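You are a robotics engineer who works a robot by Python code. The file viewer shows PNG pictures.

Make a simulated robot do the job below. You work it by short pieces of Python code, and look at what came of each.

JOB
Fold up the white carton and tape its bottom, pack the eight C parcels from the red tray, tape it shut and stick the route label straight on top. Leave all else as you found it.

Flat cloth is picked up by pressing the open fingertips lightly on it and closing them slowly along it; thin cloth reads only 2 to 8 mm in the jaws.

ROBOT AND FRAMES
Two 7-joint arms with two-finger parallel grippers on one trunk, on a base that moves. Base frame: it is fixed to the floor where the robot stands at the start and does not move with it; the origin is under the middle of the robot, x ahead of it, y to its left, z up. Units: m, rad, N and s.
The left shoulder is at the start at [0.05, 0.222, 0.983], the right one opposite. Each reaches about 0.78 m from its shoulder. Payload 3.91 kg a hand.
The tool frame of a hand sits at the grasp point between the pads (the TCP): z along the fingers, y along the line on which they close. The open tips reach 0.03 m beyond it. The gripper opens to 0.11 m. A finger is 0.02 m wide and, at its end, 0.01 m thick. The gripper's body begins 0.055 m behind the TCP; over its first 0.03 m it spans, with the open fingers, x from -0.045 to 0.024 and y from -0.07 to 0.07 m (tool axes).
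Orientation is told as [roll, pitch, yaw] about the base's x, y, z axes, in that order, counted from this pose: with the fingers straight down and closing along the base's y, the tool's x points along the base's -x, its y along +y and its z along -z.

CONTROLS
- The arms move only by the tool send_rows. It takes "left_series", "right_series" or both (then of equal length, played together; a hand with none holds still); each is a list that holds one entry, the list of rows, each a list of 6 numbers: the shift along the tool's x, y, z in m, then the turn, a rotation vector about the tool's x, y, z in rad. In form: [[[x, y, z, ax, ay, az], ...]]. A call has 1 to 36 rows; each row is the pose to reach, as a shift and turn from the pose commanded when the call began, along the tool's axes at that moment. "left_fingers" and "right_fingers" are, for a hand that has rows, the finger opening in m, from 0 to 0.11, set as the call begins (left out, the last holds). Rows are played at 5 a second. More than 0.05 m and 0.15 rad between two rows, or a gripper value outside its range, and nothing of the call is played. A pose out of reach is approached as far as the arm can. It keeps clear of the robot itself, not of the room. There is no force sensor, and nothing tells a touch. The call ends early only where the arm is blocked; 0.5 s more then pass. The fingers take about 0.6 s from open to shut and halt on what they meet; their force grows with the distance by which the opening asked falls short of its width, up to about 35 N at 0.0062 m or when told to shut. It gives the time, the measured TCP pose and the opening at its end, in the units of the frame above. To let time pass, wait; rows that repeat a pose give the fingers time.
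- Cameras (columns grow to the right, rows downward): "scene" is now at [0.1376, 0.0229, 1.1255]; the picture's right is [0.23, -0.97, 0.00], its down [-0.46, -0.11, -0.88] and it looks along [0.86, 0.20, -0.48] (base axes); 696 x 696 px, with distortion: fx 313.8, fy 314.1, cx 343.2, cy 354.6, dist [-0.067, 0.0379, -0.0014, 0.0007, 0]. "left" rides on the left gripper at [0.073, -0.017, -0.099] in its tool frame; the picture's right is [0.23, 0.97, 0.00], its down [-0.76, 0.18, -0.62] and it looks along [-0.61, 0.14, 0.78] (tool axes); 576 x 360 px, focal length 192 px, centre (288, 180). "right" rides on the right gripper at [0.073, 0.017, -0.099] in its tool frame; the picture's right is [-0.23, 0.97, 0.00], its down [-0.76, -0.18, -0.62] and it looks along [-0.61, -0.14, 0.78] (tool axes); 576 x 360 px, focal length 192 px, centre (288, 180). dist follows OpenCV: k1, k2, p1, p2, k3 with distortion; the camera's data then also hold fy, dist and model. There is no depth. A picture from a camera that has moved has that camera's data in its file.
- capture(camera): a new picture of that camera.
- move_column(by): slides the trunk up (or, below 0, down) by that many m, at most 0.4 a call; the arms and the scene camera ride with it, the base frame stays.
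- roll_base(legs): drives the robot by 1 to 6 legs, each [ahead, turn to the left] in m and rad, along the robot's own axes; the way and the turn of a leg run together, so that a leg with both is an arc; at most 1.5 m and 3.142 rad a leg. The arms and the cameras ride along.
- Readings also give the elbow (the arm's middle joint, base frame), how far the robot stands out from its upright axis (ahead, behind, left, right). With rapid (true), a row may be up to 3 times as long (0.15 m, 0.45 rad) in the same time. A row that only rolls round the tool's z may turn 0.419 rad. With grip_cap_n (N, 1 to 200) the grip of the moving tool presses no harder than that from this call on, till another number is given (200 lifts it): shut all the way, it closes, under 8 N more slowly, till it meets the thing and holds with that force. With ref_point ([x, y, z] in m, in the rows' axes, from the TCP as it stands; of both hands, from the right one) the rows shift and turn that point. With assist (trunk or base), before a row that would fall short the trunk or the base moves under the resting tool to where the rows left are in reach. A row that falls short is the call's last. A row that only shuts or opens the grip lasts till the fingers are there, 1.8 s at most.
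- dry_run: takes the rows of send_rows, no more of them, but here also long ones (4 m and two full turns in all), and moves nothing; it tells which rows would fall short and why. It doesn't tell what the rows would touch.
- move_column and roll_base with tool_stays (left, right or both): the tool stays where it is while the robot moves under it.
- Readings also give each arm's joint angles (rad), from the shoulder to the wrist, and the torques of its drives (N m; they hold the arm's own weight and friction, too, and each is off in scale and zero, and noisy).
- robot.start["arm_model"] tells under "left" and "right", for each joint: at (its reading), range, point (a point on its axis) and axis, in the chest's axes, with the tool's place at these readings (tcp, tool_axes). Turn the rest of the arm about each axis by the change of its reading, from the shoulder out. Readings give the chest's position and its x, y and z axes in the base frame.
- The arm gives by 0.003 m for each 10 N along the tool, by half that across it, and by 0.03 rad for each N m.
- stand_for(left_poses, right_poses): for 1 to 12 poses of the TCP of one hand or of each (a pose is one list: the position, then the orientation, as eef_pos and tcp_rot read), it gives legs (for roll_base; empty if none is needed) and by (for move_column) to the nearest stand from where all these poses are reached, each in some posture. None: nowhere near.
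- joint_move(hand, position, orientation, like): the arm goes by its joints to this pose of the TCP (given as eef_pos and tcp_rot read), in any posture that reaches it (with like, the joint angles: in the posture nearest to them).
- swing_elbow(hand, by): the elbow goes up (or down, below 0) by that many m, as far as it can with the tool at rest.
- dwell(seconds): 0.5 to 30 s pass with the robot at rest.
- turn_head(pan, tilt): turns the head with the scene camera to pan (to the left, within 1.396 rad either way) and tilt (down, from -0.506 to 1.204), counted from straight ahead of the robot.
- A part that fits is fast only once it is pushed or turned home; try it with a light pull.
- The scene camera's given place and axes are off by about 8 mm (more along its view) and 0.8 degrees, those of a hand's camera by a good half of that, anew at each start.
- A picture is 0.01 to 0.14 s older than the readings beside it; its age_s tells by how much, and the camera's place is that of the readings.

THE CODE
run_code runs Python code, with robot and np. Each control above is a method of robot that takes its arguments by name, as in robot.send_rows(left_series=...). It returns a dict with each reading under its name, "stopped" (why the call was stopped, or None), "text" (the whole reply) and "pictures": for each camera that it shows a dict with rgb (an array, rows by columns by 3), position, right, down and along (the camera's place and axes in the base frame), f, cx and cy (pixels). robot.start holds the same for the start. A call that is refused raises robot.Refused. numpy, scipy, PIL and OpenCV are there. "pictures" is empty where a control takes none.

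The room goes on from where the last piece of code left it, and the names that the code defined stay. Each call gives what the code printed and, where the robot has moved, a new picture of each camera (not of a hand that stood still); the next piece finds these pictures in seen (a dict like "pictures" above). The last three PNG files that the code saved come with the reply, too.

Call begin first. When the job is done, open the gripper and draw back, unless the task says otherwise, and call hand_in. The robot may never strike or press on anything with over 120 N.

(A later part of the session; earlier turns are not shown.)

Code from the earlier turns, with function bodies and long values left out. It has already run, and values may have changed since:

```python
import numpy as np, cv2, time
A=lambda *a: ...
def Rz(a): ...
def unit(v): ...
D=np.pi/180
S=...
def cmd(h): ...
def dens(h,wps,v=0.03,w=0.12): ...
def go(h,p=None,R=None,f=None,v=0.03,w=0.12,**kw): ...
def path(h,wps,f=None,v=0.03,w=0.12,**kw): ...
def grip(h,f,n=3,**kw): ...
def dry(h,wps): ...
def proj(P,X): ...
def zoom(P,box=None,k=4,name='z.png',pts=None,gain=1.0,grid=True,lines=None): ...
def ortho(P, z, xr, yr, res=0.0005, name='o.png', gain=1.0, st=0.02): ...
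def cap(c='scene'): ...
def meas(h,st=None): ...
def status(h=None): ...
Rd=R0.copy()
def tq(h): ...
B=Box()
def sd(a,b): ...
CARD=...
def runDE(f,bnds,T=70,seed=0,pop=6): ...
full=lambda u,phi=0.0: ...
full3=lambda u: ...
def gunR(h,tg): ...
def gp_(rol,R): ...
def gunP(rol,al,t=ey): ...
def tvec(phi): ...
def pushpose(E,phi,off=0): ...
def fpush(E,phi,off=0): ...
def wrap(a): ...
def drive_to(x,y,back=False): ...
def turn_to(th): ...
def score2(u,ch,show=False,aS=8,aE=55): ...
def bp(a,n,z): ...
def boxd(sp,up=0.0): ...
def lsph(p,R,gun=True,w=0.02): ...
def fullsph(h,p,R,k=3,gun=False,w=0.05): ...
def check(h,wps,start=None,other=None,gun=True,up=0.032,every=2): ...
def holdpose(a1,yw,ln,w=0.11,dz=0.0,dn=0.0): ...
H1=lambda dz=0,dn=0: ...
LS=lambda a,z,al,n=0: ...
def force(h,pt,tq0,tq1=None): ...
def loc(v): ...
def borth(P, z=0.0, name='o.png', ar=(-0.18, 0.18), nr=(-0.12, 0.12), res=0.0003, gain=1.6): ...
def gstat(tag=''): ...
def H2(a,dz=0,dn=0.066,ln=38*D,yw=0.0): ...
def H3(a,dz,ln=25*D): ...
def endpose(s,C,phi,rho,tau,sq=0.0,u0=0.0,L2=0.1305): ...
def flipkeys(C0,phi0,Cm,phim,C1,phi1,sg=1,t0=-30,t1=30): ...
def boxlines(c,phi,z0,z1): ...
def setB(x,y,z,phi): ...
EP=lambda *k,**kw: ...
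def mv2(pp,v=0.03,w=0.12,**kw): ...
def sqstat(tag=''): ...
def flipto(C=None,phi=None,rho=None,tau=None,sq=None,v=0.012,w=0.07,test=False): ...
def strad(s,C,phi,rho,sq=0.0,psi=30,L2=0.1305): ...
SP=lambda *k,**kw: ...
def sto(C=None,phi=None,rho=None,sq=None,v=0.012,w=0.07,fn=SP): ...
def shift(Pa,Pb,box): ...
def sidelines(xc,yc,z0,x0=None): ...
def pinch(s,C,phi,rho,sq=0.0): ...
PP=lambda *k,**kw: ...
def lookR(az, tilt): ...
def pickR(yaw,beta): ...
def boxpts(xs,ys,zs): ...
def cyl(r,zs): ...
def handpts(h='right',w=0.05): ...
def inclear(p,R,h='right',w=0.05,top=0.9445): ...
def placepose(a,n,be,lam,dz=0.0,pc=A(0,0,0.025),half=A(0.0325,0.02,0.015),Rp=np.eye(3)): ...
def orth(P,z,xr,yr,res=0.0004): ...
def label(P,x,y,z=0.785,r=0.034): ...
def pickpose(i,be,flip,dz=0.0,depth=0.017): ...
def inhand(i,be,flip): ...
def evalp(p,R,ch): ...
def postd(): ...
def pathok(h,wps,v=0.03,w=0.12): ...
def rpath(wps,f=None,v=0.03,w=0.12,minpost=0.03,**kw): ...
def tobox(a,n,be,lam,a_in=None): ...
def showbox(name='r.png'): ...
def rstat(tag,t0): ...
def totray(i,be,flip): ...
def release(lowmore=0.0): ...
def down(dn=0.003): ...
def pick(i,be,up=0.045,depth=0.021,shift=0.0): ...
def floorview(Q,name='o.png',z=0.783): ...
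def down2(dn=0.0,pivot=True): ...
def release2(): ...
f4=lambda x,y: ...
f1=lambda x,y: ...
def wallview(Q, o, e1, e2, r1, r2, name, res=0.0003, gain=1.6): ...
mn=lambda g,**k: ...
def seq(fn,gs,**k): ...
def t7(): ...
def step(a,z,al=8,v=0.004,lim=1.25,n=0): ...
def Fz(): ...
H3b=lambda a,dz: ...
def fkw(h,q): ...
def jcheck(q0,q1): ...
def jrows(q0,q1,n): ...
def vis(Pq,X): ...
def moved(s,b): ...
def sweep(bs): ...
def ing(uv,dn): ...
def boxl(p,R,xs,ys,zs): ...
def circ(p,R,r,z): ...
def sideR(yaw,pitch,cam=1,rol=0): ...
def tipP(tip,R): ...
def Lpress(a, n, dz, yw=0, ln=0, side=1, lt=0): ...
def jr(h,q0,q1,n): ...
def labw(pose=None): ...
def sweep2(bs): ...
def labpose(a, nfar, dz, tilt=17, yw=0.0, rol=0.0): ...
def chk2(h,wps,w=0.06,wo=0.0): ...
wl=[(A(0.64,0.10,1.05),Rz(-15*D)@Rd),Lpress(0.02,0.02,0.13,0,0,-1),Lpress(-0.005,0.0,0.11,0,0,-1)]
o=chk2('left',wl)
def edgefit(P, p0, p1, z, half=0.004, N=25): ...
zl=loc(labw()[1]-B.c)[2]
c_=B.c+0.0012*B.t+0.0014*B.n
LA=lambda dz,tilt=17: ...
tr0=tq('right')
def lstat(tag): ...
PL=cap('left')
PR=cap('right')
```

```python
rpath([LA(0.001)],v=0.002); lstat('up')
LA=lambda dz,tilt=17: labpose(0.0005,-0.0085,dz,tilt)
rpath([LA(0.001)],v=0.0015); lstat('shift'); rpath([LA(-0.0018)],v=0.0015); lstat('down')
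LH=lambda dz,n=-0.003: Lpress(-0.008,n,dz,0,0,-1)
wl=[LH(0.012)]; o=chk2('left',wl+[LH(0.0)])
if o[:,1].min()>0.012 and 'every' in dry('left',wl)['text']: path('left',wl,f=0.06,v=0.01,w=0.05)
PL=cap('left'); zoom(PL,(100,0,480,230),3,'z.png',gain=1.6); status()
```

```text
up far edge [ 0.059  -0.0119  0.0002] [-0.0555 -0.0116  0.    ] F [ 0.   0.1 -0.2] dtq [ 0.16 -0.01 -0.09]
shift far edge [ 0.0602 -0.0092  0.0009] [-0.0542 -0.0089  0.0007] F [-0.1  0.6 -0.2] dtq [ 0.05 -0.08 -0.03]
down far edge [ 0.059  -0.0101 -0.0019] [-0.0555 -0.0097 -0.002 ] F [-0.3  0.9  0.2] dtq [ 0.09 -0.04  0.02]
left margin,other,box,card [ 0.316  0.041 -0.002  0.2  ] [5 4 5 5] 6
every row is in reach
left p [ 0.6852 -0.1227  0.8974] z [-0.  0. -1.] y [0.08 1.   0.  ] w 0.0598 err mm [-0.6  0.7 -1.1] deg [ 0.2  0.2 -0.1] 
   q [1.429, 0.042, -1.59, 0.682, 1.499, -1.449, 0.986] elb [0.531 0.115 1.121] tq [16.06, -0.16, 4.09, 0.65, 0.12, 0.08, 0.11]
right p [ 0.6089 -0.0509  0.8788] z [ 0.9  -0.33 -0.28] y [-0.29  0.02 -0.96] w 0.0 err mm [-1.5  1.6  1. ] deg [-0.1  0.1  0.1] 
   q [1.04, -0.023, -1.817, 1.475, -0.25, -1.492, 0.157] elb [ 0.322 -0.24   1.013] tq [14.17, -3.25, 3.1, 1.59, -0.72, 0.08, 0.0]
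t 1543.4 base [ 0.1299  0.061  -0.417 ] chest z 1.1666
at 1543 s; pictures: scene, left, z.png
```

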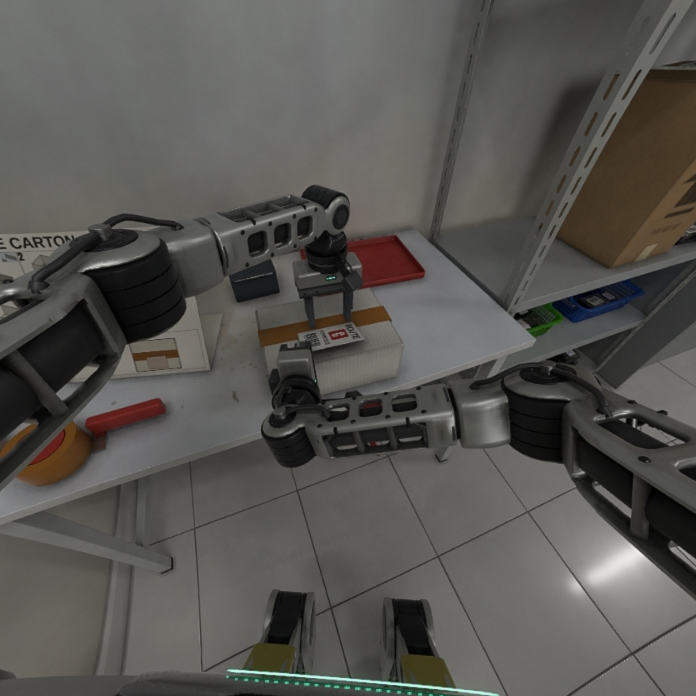

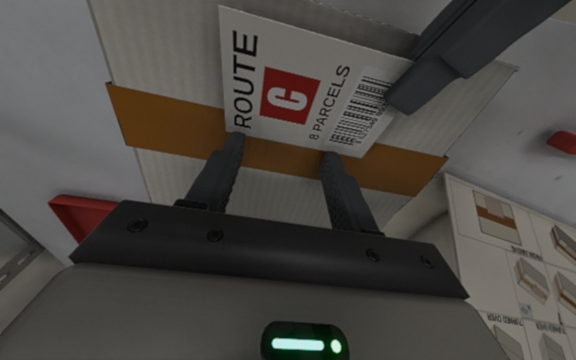

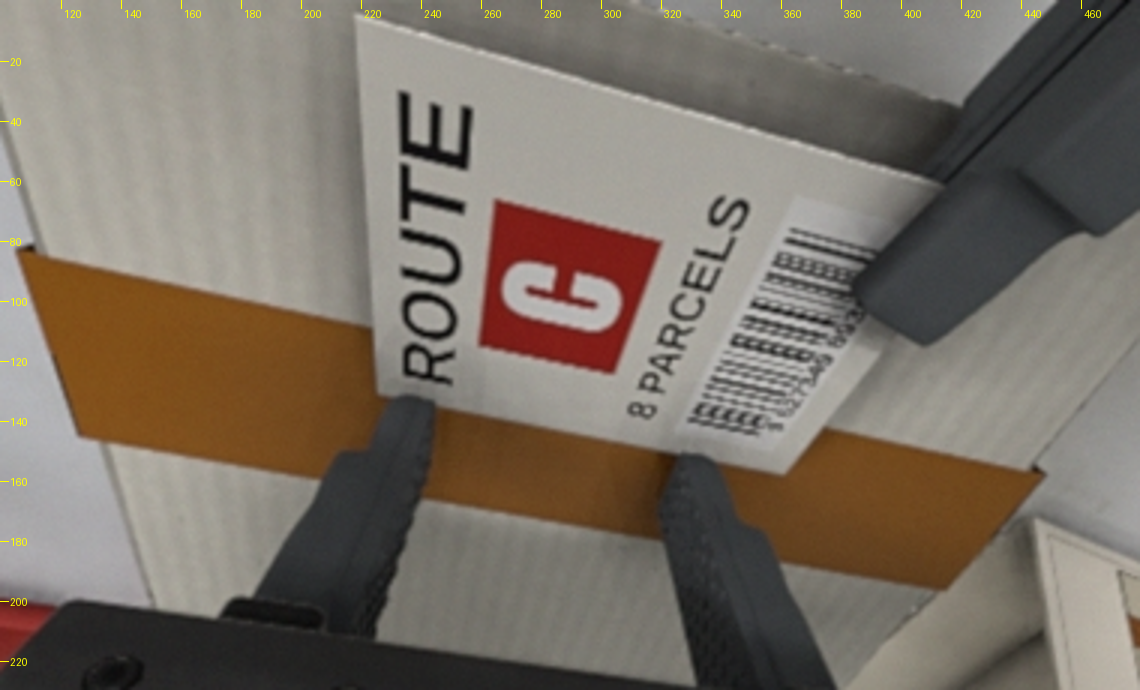

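```python
LH=lambda dz,n=-0.005: Lpress(-0.005,n,dz,0,0,-1)
go('left',*LH(0.007),v=0.002); tl0=tq('left'); tr0=tq('right')
def ltip(tag):
    p,R=meas('left'); tip=p+0.03*R[:,2]; F=loc(force('left',tip,tl0)); print(tag,'tip',np.round(loc(tip-B.c),4),'F',np.round(F,1)); return F
for dz in(0.004,0.002,0.0005,-0.001,-0.0025,-0.004):
    go('left',*LH(dz),v=0.0015); F=ltip(dz)
    if F[2]>5: break
lstat('R'); dzL=dz
PL=cap('left'); zoom(PL,(100,0,480,230),3,'z.png',gain=1.6); PR=cap('right'); zoom(PR,(200,0,400,240),4,'r.png',gain=2.0)
```

```text
0.004 tip [-0.0041 -0.0036  0.0033] F [-0.2 -0.3 -0. ]
0.002 tip [-0.0033 -0.005   0.0009] F [0.3 0.2 1.3]
0.0005 tip [-0.0033 -0.005   0.0007] F [ 0.8 -0.5  4. ]
-0.001 tip [-0.0033 -0.0051  0.0006] F [ 1.  -0.9  6.8]
R far edge [ 0.0595 -0.0102 -0.0007] [-0.055  -0.0099 -0.0008] F [-0.3 -0.5 -0.1] dtq [-0.12  0.12  0.01]
at 1547 s; pictures: scene, left, z.png, r.png
```

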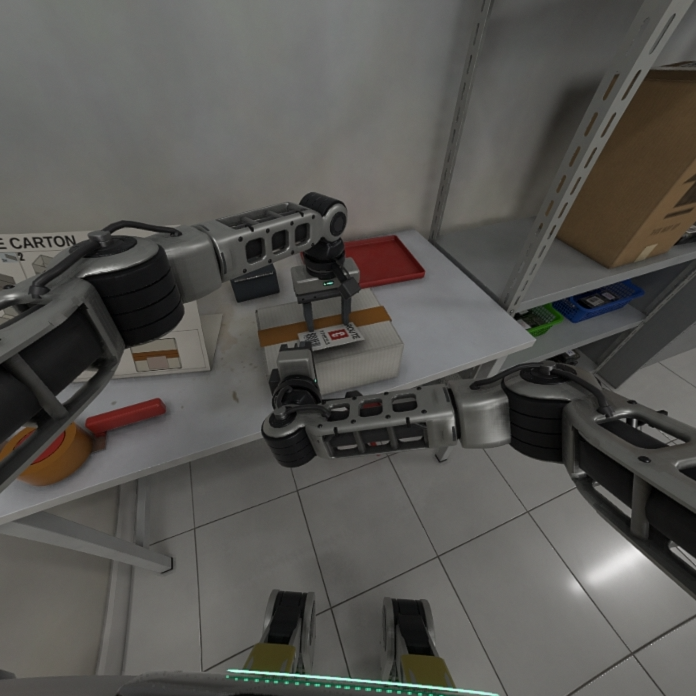

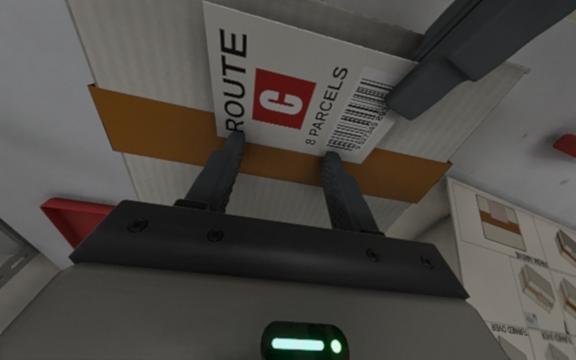

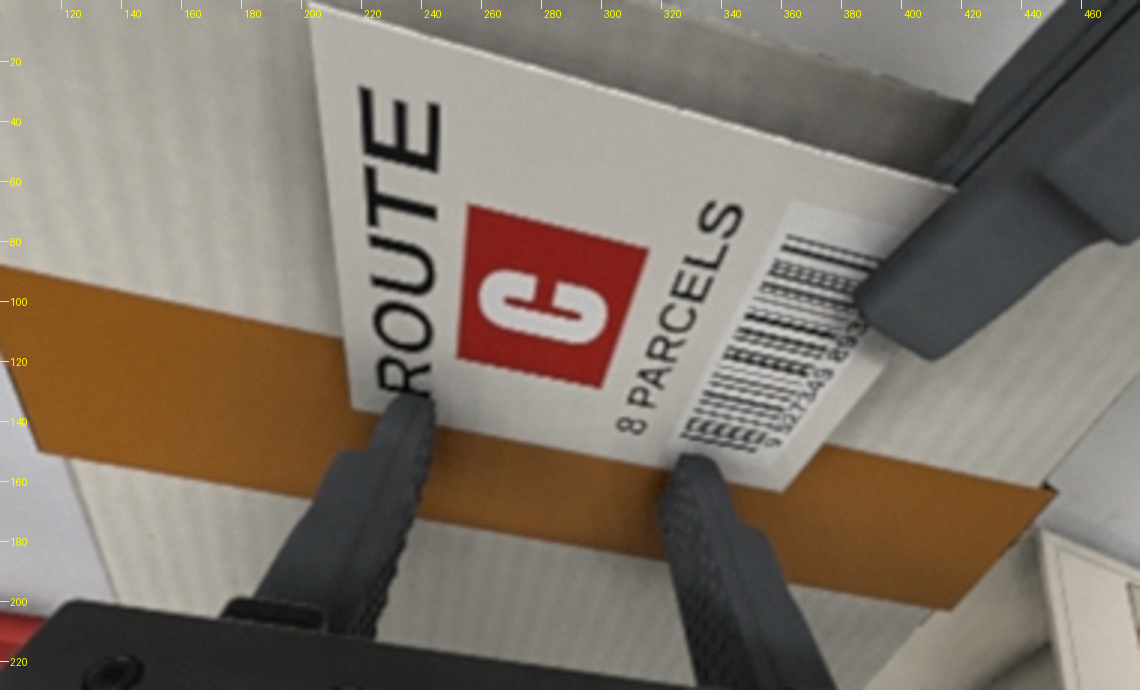

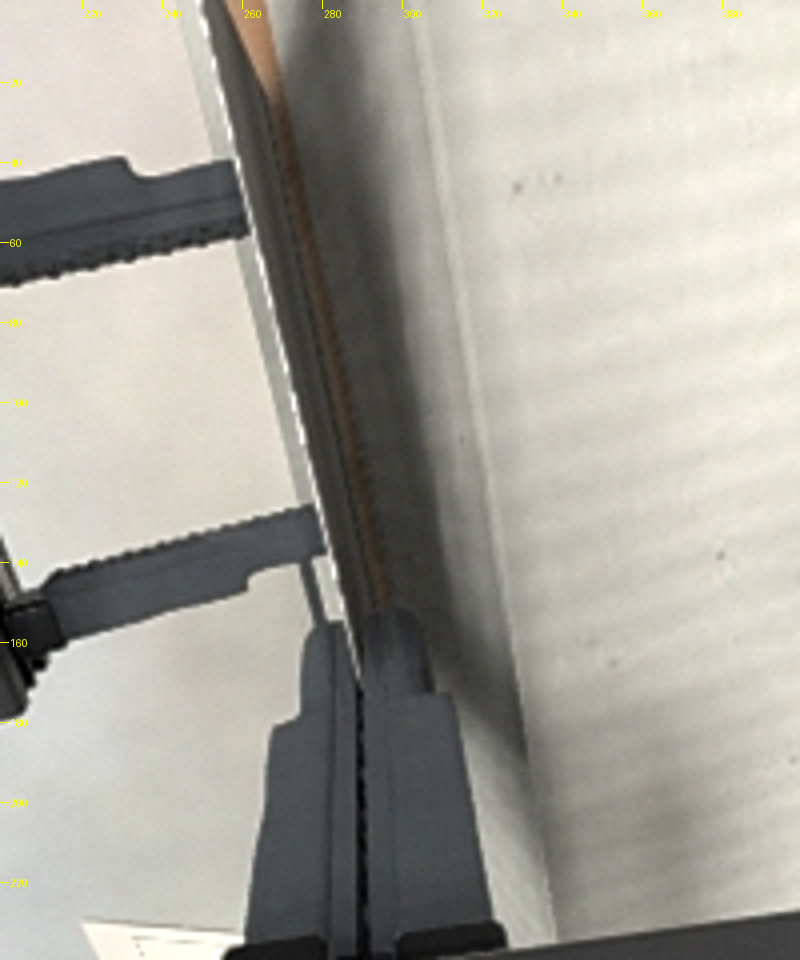

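```python
go('left',*LH(-0.002),v=0.0015); ltip('pre')
pc,Rc=cmd('right')
rpath([(pc+A(0,0,0.001),Rc)],f=0.005,v=0.002); grip('right',0.005,n=3); print(S.last['right_width']); ltip('open')
rpath([(pc+A(0,0,0.001)-0.015*Rc[:,2],Rc)],v=0.002); ltip('half')
PL1=cap('left'); zoom(PL1,(100,0,480,230),2.5,'z0.png',gain=1.6)
rpath([(pc-0.036*Rc[:,2]-A(0,0,0.002),Rc)],v=0.002); ltip('out')
PL=cap('left'); borth(PL,-0.002,'o.png',ar=(-0.15,0.15),nr=(-0.11,0.05),res=0.00025); PR=cap('right'); zoom(PR,(200,0,400,240),4,'r.png',gain=2.0)
```

```text
pre tip [-0.0034 -0.0051  0.0005] F [ 1.2 -1.1  8.4]
0.0041
open tip [-0.0036 -0.005   0.0004] F [ 0.8 -0.4  7.6]
half tip [-0.0037 -0.0049  0.0004] F [0.3 0.1 6.8]
out tip [-0.0044 -0.0044 -0.0026] F [ 0.4 -0.4  4.4]
at 1553 s; pictures: scene, right, z0.png, o.png, r.png
```

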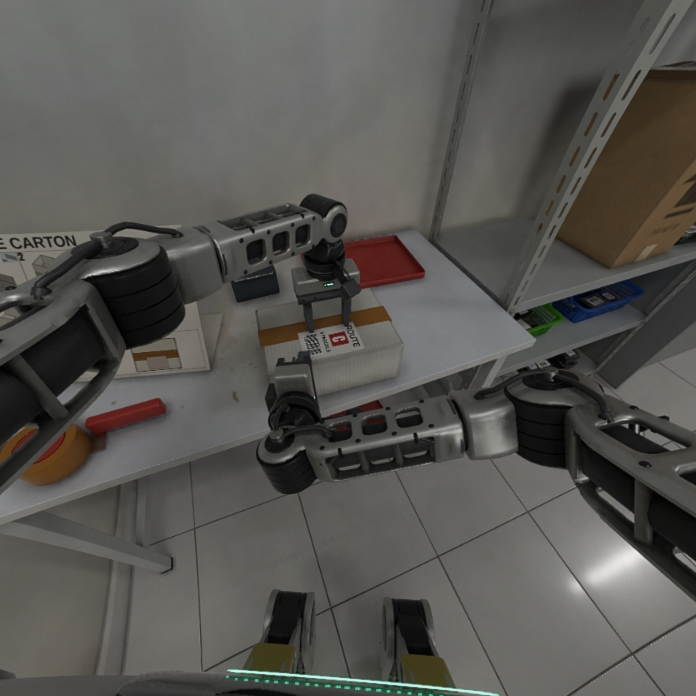

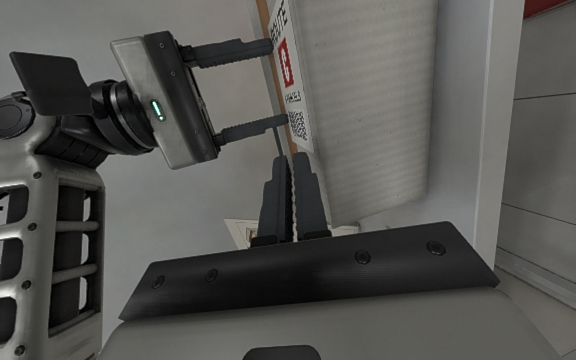

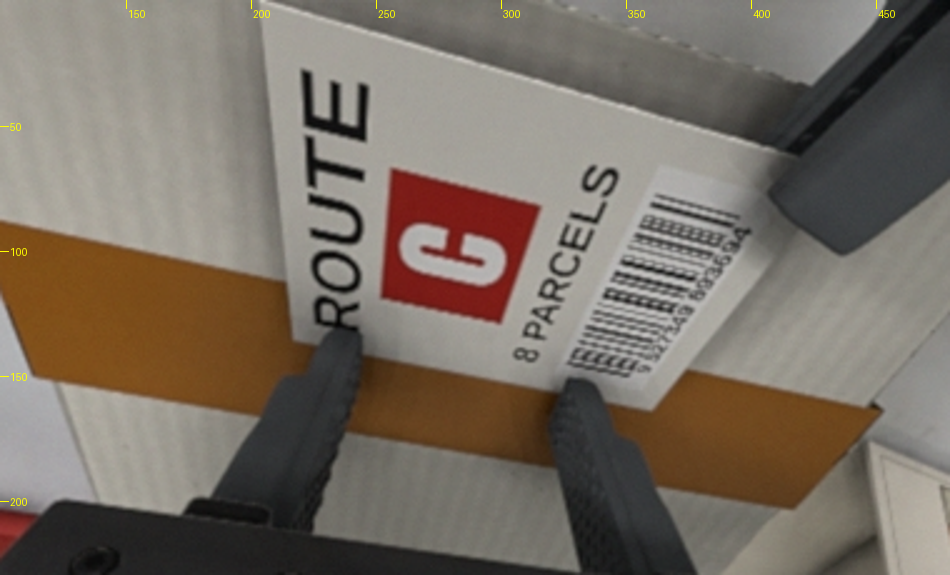

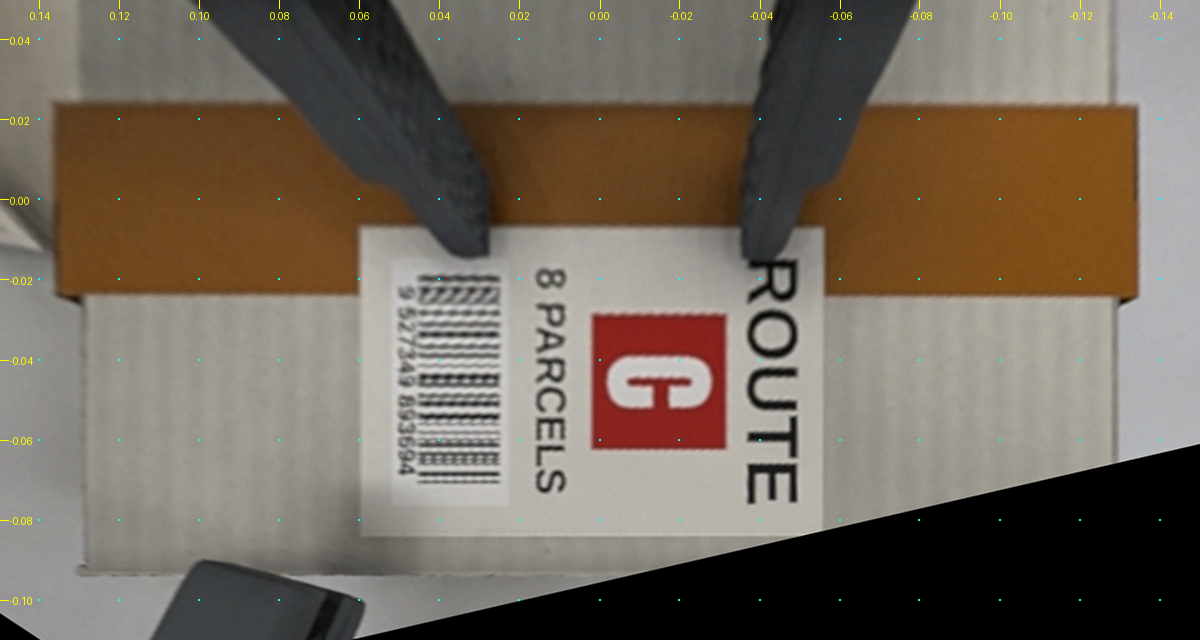

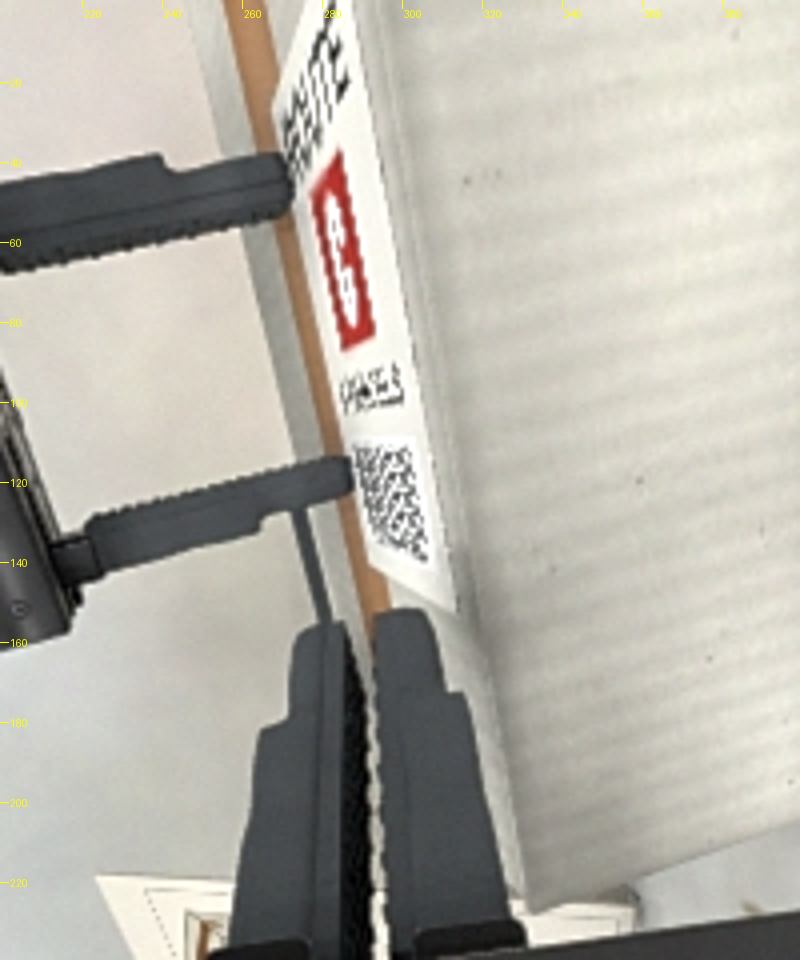

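```python
pc,Rc=cmd('right')
wr=[(pc-0.02*Rc[:,2]+A(0,0,0.005),Rc),(A(0.53,-0.14,0.92),sideR(-15,12,-1)),(A(0.53,-0.27,0.98),sideR(-12,8,-1))]; o=chk2('right',wr,w=0.01,wo=0.06)
rpath(wr,v=0.015,w=0.05)
go('left',*LH(-0.005),v=0.0015); ltip('press'); robot.dwell(seconds=1.0)
go('left',*LH(0.008),v=0.003)
LQ=lambda a,n,dz: Lpress(a,n,dz,0,0,-1)
go('left',*LQ(0.001,-0.046,0.008),f=0.0,v=0.008); grip('left',0.0,n=3); tl0=tq('left')
for dz in(0.001,-0.002,-0.004,-0.0055,-0.007,-0.0085):
    go('left',*LQ(0.001,-0.046,dz),v=0.002); F=ltip(dz)
    if F[2]>11: break
dzP=dz; robot.dwell(seconds=1.0)
PL=cap('left'); borth(PL,-0.002,'o.png',ar=(-0.15,0.15),nr=(-0.11,0.05),res=0.00025)
```

```text
right margin,other,box,card [0.293 0.038 0.015 0.249] [1 5 0 0] 16
press tip [-0.0045 -0.0044 -0.0028] F [ 1.5 -1.1 11.9]
0.001 tip [ 0.0018 -0.0454 -0.0014] F [ 0.4 -0.2  1. ]
-0.002 tip [ 0.0014 -0.0457 -0.0008] F [0.6 0.  3.8]
-0.004 tip [ 0.0014 -0.0457 -0.0008] F [0.9 1.4 7.9]
-0.0055 tip [ 0.0013 -0.0458 -0.0008] F [ 2.7  0.4 10.4]
-0.007 tip [ 0.0012 -0.0457 -0.001 ] F [ 4.5 -0.9 14. ]
at 1567 s; pictures: scene, right, left, o.png
```

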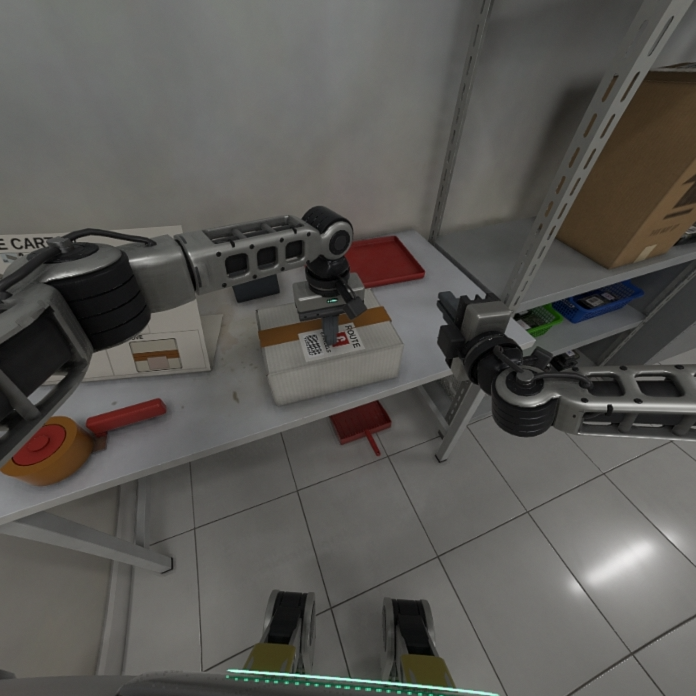

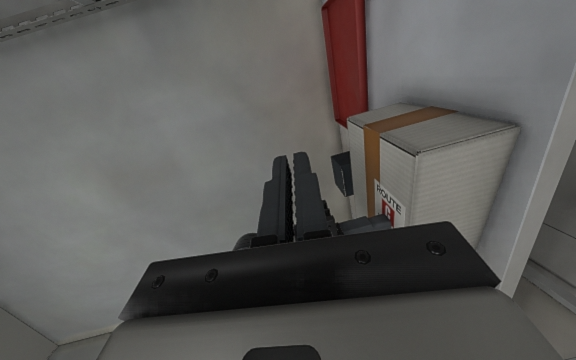

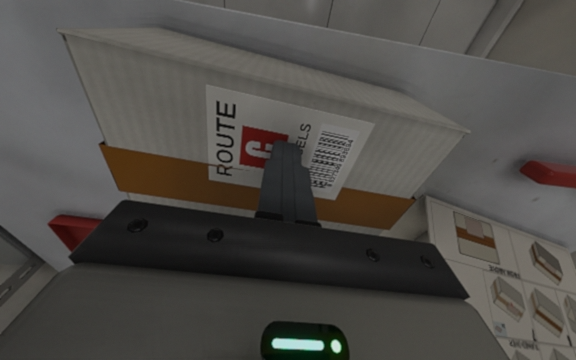

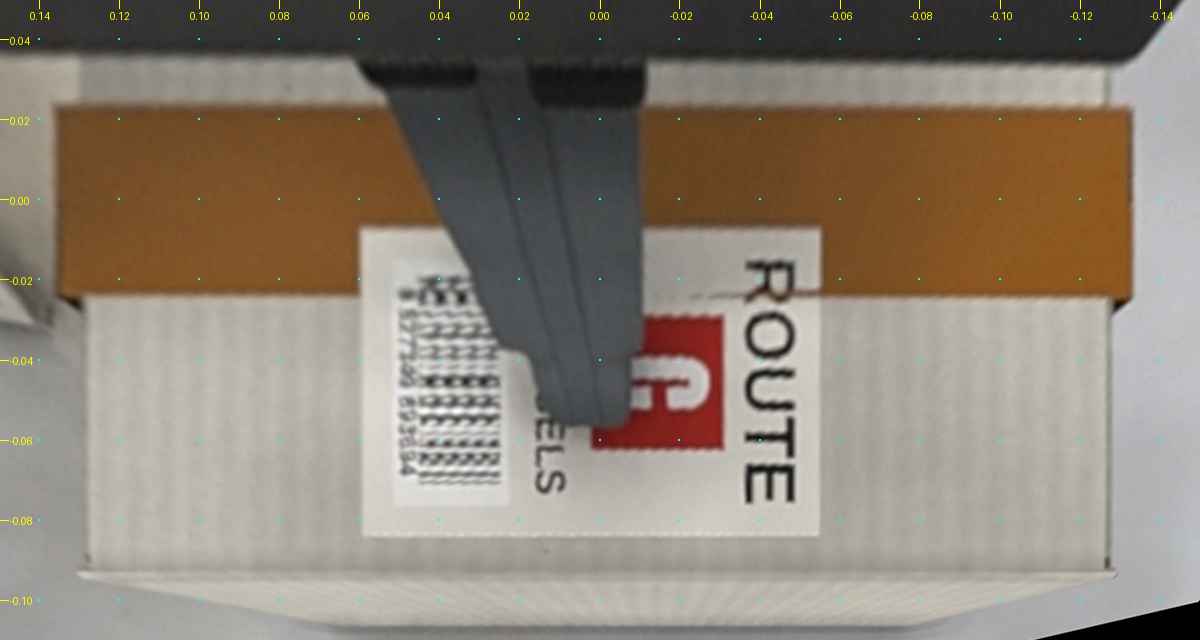

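```python
def wipe(n,first=False):
    global tl0
    if not first:
        go('left',*LQ(0.001,n,0.007),f=0.0,v=0.006); grip('left',0.0,n=3); tl0=tq('left')
        go('left',*LQ(0.001,n,-0.001),v=0.003)
        for dz in(-0.004,-0.0055,-0.007,-0.0085):
            go('left',*LQ(0.001,n,dz),v=0.002); p,R=meas('left'); F=loc(force('left',p+0.03*R[:,2],tl0))
            if F[2]>10: break
    for w in(0.012,0.024,0.036,0.048,0.06,0.072,0.084,0.092): grip('left',w,n=2)
    ltip('row %.3f w %.3f'%(n,S.last['left_width']))
    go('left',*LQ(0.001,n,0.007),v=0.004)
wipe(-0.046,True)
PL=cap('left'); borth(PL,-0.002,'o0.png',ar=(-0.15,0.15),nr=(-0.11,0.05),res=0.0003)
for n in(-0.018,-0.074,-0.032,-0.060): wipe(n)
go('left',*LQ(0.001,0.0,0.07),f=0.11,v=0.015)
PL=cap('left'); borth(PL,-0.002,'o.png',ar=(-0.15,0.15),nr=(-0.11,0.11),res=0.00028)
```

```text
row -0.046 w 0.091 tip [-0.0018 -0.0456 -0.0014] F [-2.1 -0.8 11.9]
row -0.018 w 0.091 tip [ 0.0003 -0.0183 -0.0024] F [-1.7 -0.7  9.4]
row -0.074 w 0.091 tip [ 0.0003 -0.0747 -0.002 ] F [-1.6 -0.5  9.5]
row -0.032 w 0.091 tip [-0.0005 -0.0324 -0.0021] F [-2.4  0.4 12.5]
row -0.060 w 0.092 tip [-0.0018 -0.0602 -0.0027] F [-1.7 -0.1  9.1]
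at 1625 s; pictures: scene, left, o0.png, o.png
```

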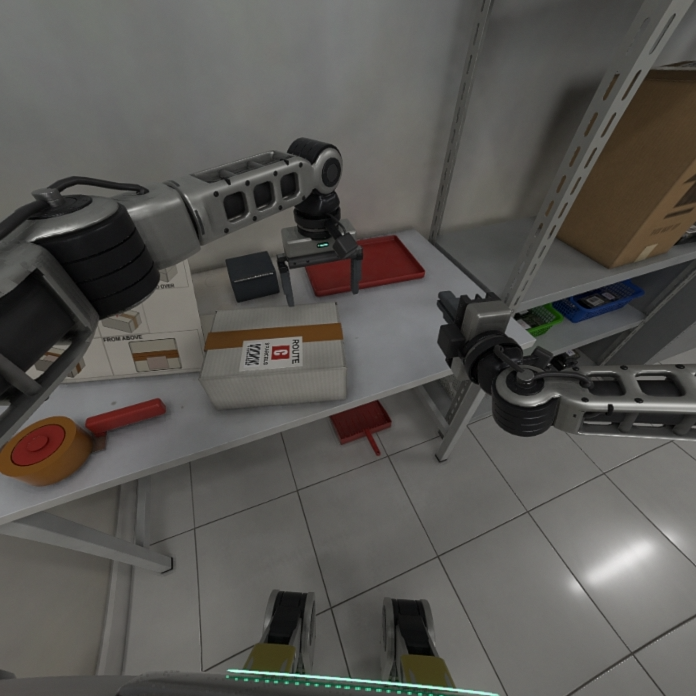

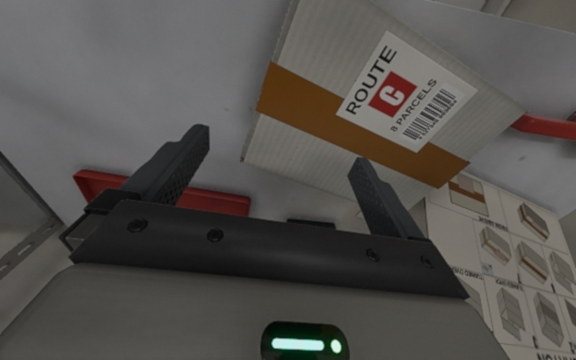

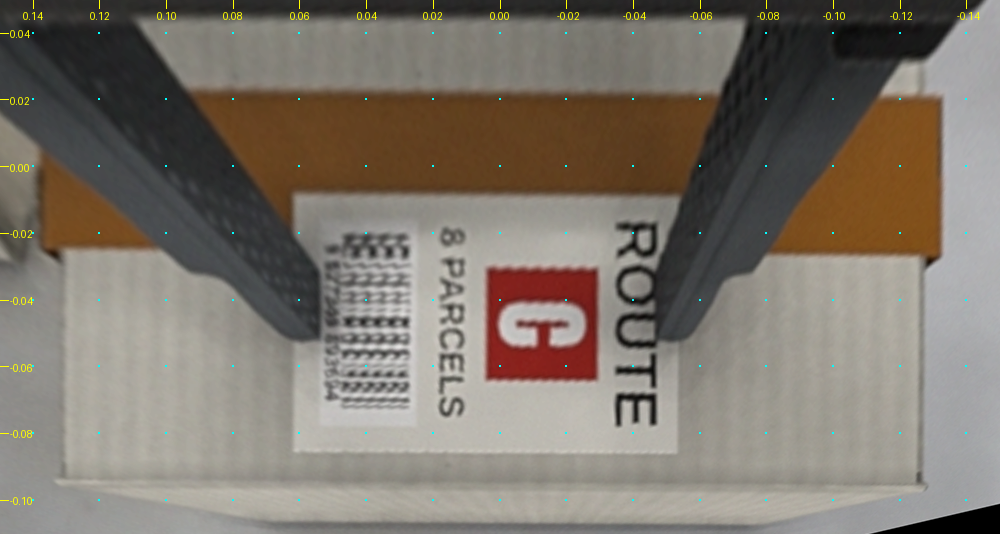

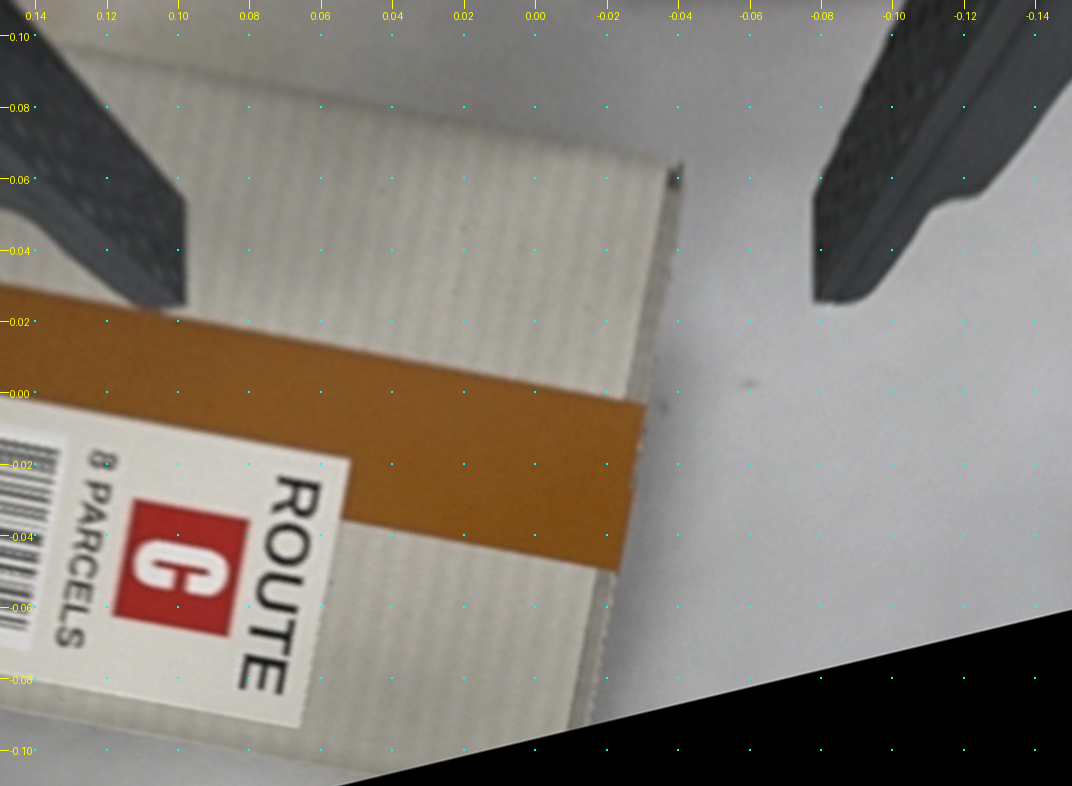

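```python
c_=bp(0.107,-0.004,0); setB(c_[0],c_[1],0.8565,0.0795+10.5*D)
wl=[Lpress(0.0,0.035,0.12,0,0,-1)]; o=chk2('left',wl,w=0.11)
if o[:,1:].min()>0.03: path('left',wl,v=0.015,w=0.06)
PL=cap('left'); borth(PL,-0.002,'o.png',ar=(-0.17,0.19),nr=(-0.13,0.13),res=0.0003)
P=cap('scene'); ortho(P,0.7505,(0.54,1.12),(-0.2,0.6),res=0.0008,name='o1.png',gain=1.4,st=0.04); ortho(S.Pstart,0.7505,(0.54,1.12),(-0.2,0.6),res=0.0008,name='o2.png',gain=1.4,st=0.04)
```

```text
left margin,other,box,card [0.388 0.156 0.076 0.1  ] [5 0 0 5] 6
at 1627 s; pictures: scene, left, o.png, o1.png, o2.png
```

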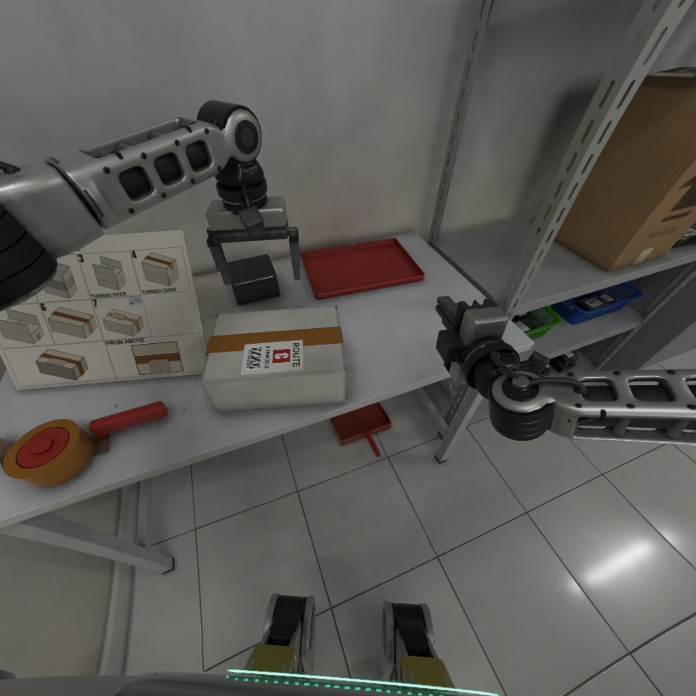

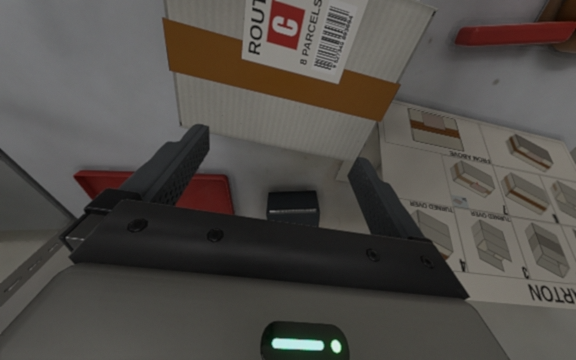

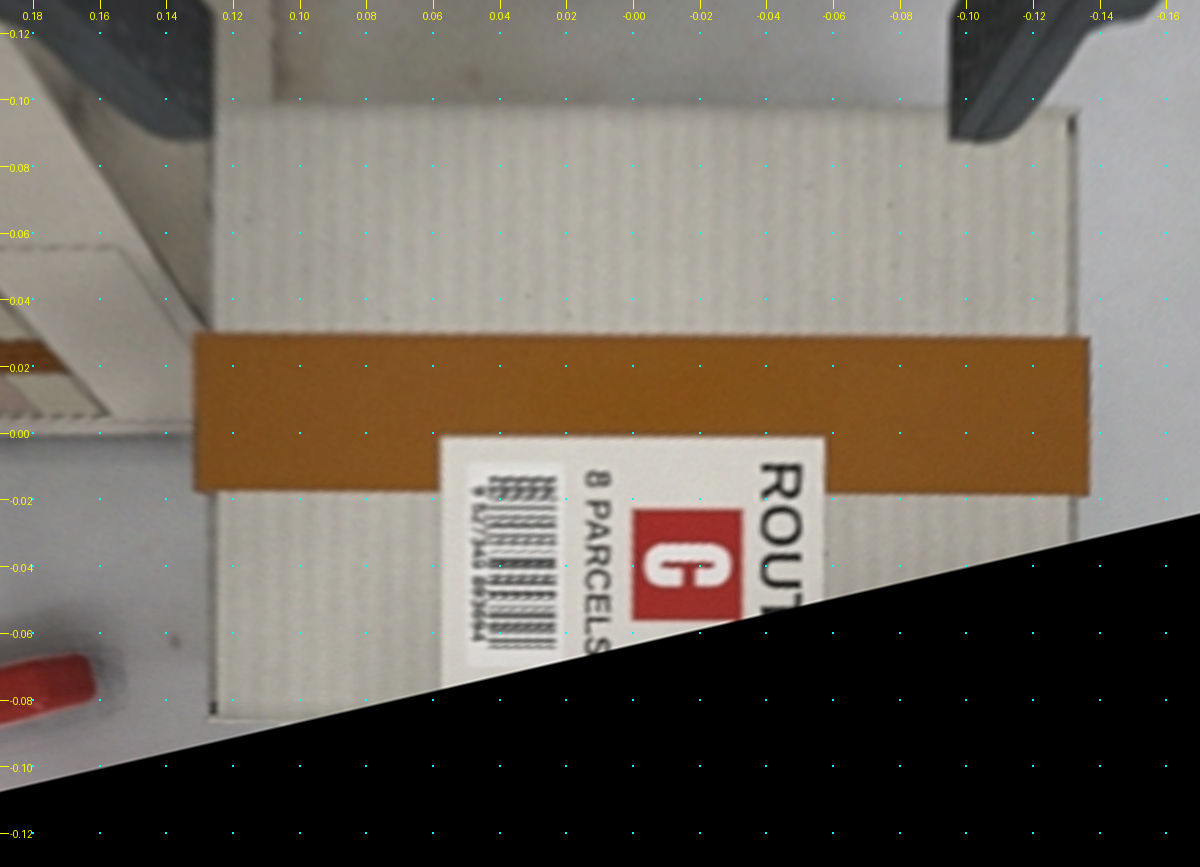

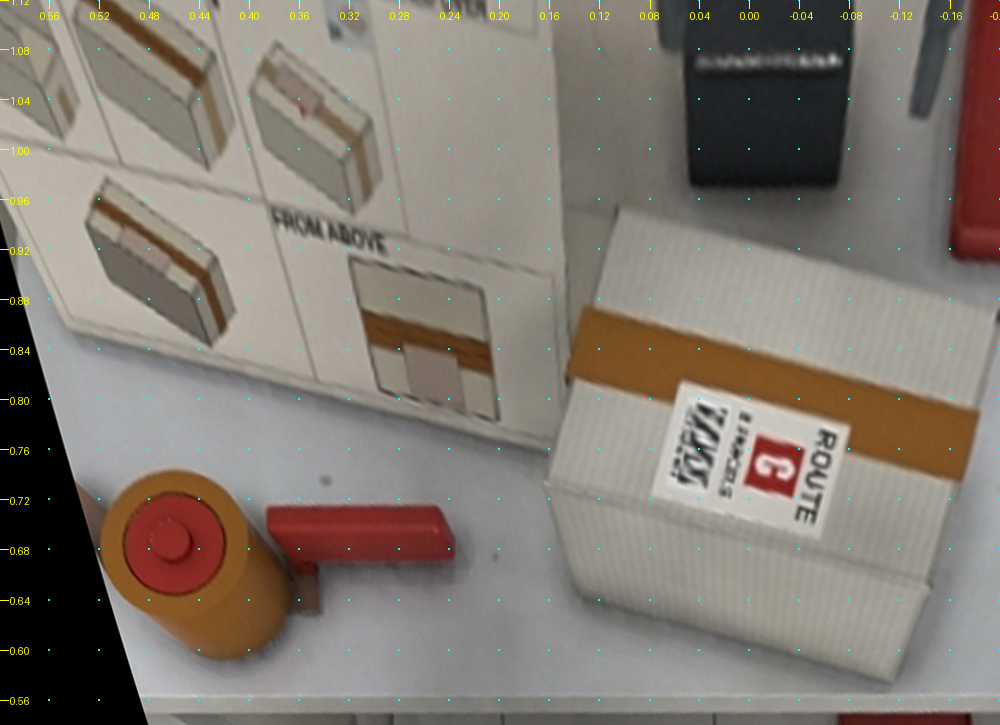

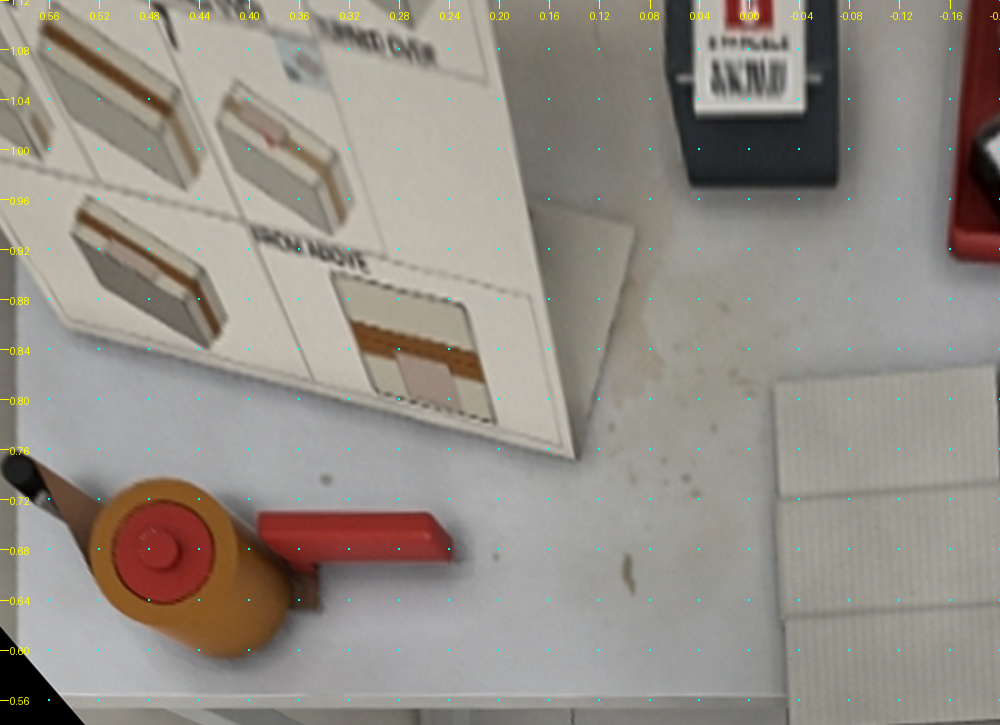

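```python
c_=bp(-0.0025,0.006,0); setB(c_[0],c_[1],0.8565,B.phi+0.004); print(B.c,B.phi)
wl=[LQ(0.0025,-0.045,0.03),LQ(0.0025,-0.045,0.008)]; o=chk2('left',wl+[LQ(0.048,-0.018,0.0),LQ(0.048,-0.072,0.0)],w=0.0)
path('left',wl,f=0.0,v=0.012); grip('left',0.0,n=2)
def dab(a,n):
    global tl0
    go('left',*LQ(a,n,0.007),v=0.008); tl0=tq('left')
    path('left',[LQ(a,n,-0.001),LQ(a,n,-0.0055)],v=0.0025); p,R=meas('left'); F=loc(force('left',p+0.03*R[:,2],tl0))
    if F[2]<9: go('left',*LQ(a,n,-0.0075),v=0.002); p,R=meas('left'); F=loc(force('left',p+0.03*R[:,2],tl0))
    robot.dwell(seconds=0.5); go('left',*LQ(a,n,0.007),v=0.005); return round(F[2],1)
print([dab(a,-0.045) for a in(0.0025,0.025,0.048,-0.02,-0.043)])
PL=cap('left'); borth(PL,-0.002,'o.png',ar=(-0.16,0.16),nr=(-0.11,0.05),res=0.0003)
```

```text
[ 0.6992 -0.0127  0.8565] 0.2667595714594046
left margin,other,box,card [ 0.429  0.205 -0.002  0.083] [ 0  6 10 10] 14
[np.float64(9.2), np.float64(10.9), np.float64(12.5), np.float64(10.9), np.float64(9.9)]
at 1650 s; pictures: scene, left, o.png
```

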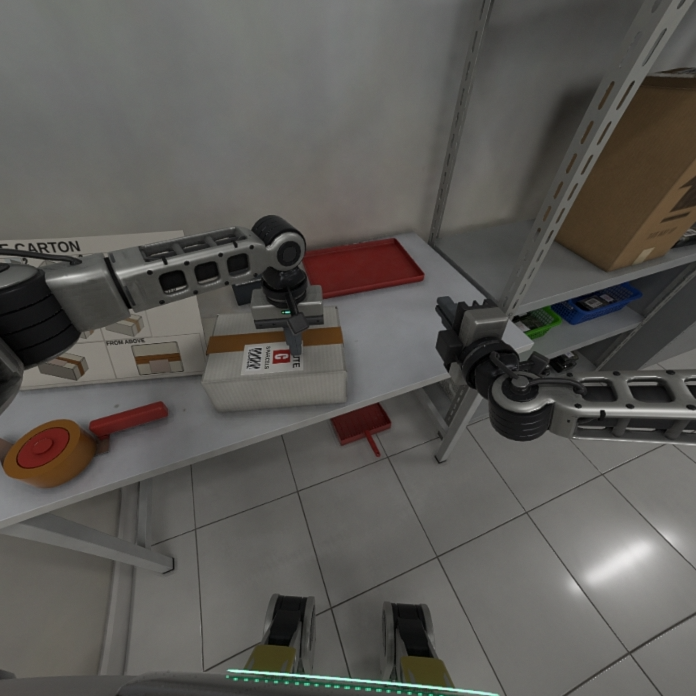

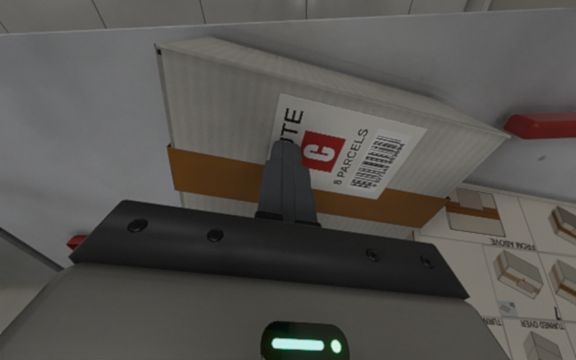

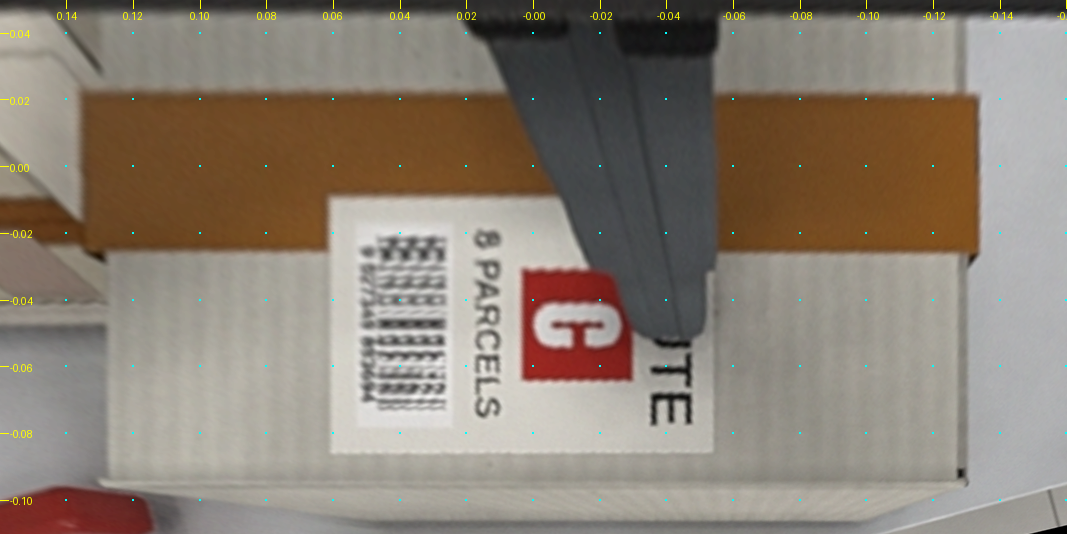

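```python
print([float(dab(a,-0.020)) for a in(-0.042,-0.02,0.0035,0.026,0.049)])
print([float(dab(a,-0.074)) for a in(0.049,0.026,0.0035,-0.02,-0.042)])
wl=[LQ(0.0,0.0,0.06)]; path('left',wl,f=0.11,v=0.012)
PL=cap('left'); borth(PL,-0.002,'o.png',ar=(-0.16,0.16),nr=(-0.11,0.11),res=0.0003)
```

```text
[9.6, 10.6, 12.4, 10.0, 10.1]
[11.0, 10.4, 10.5, 10.0, 14.5]
at 1693 s; pictures: scene, left, o.png
```

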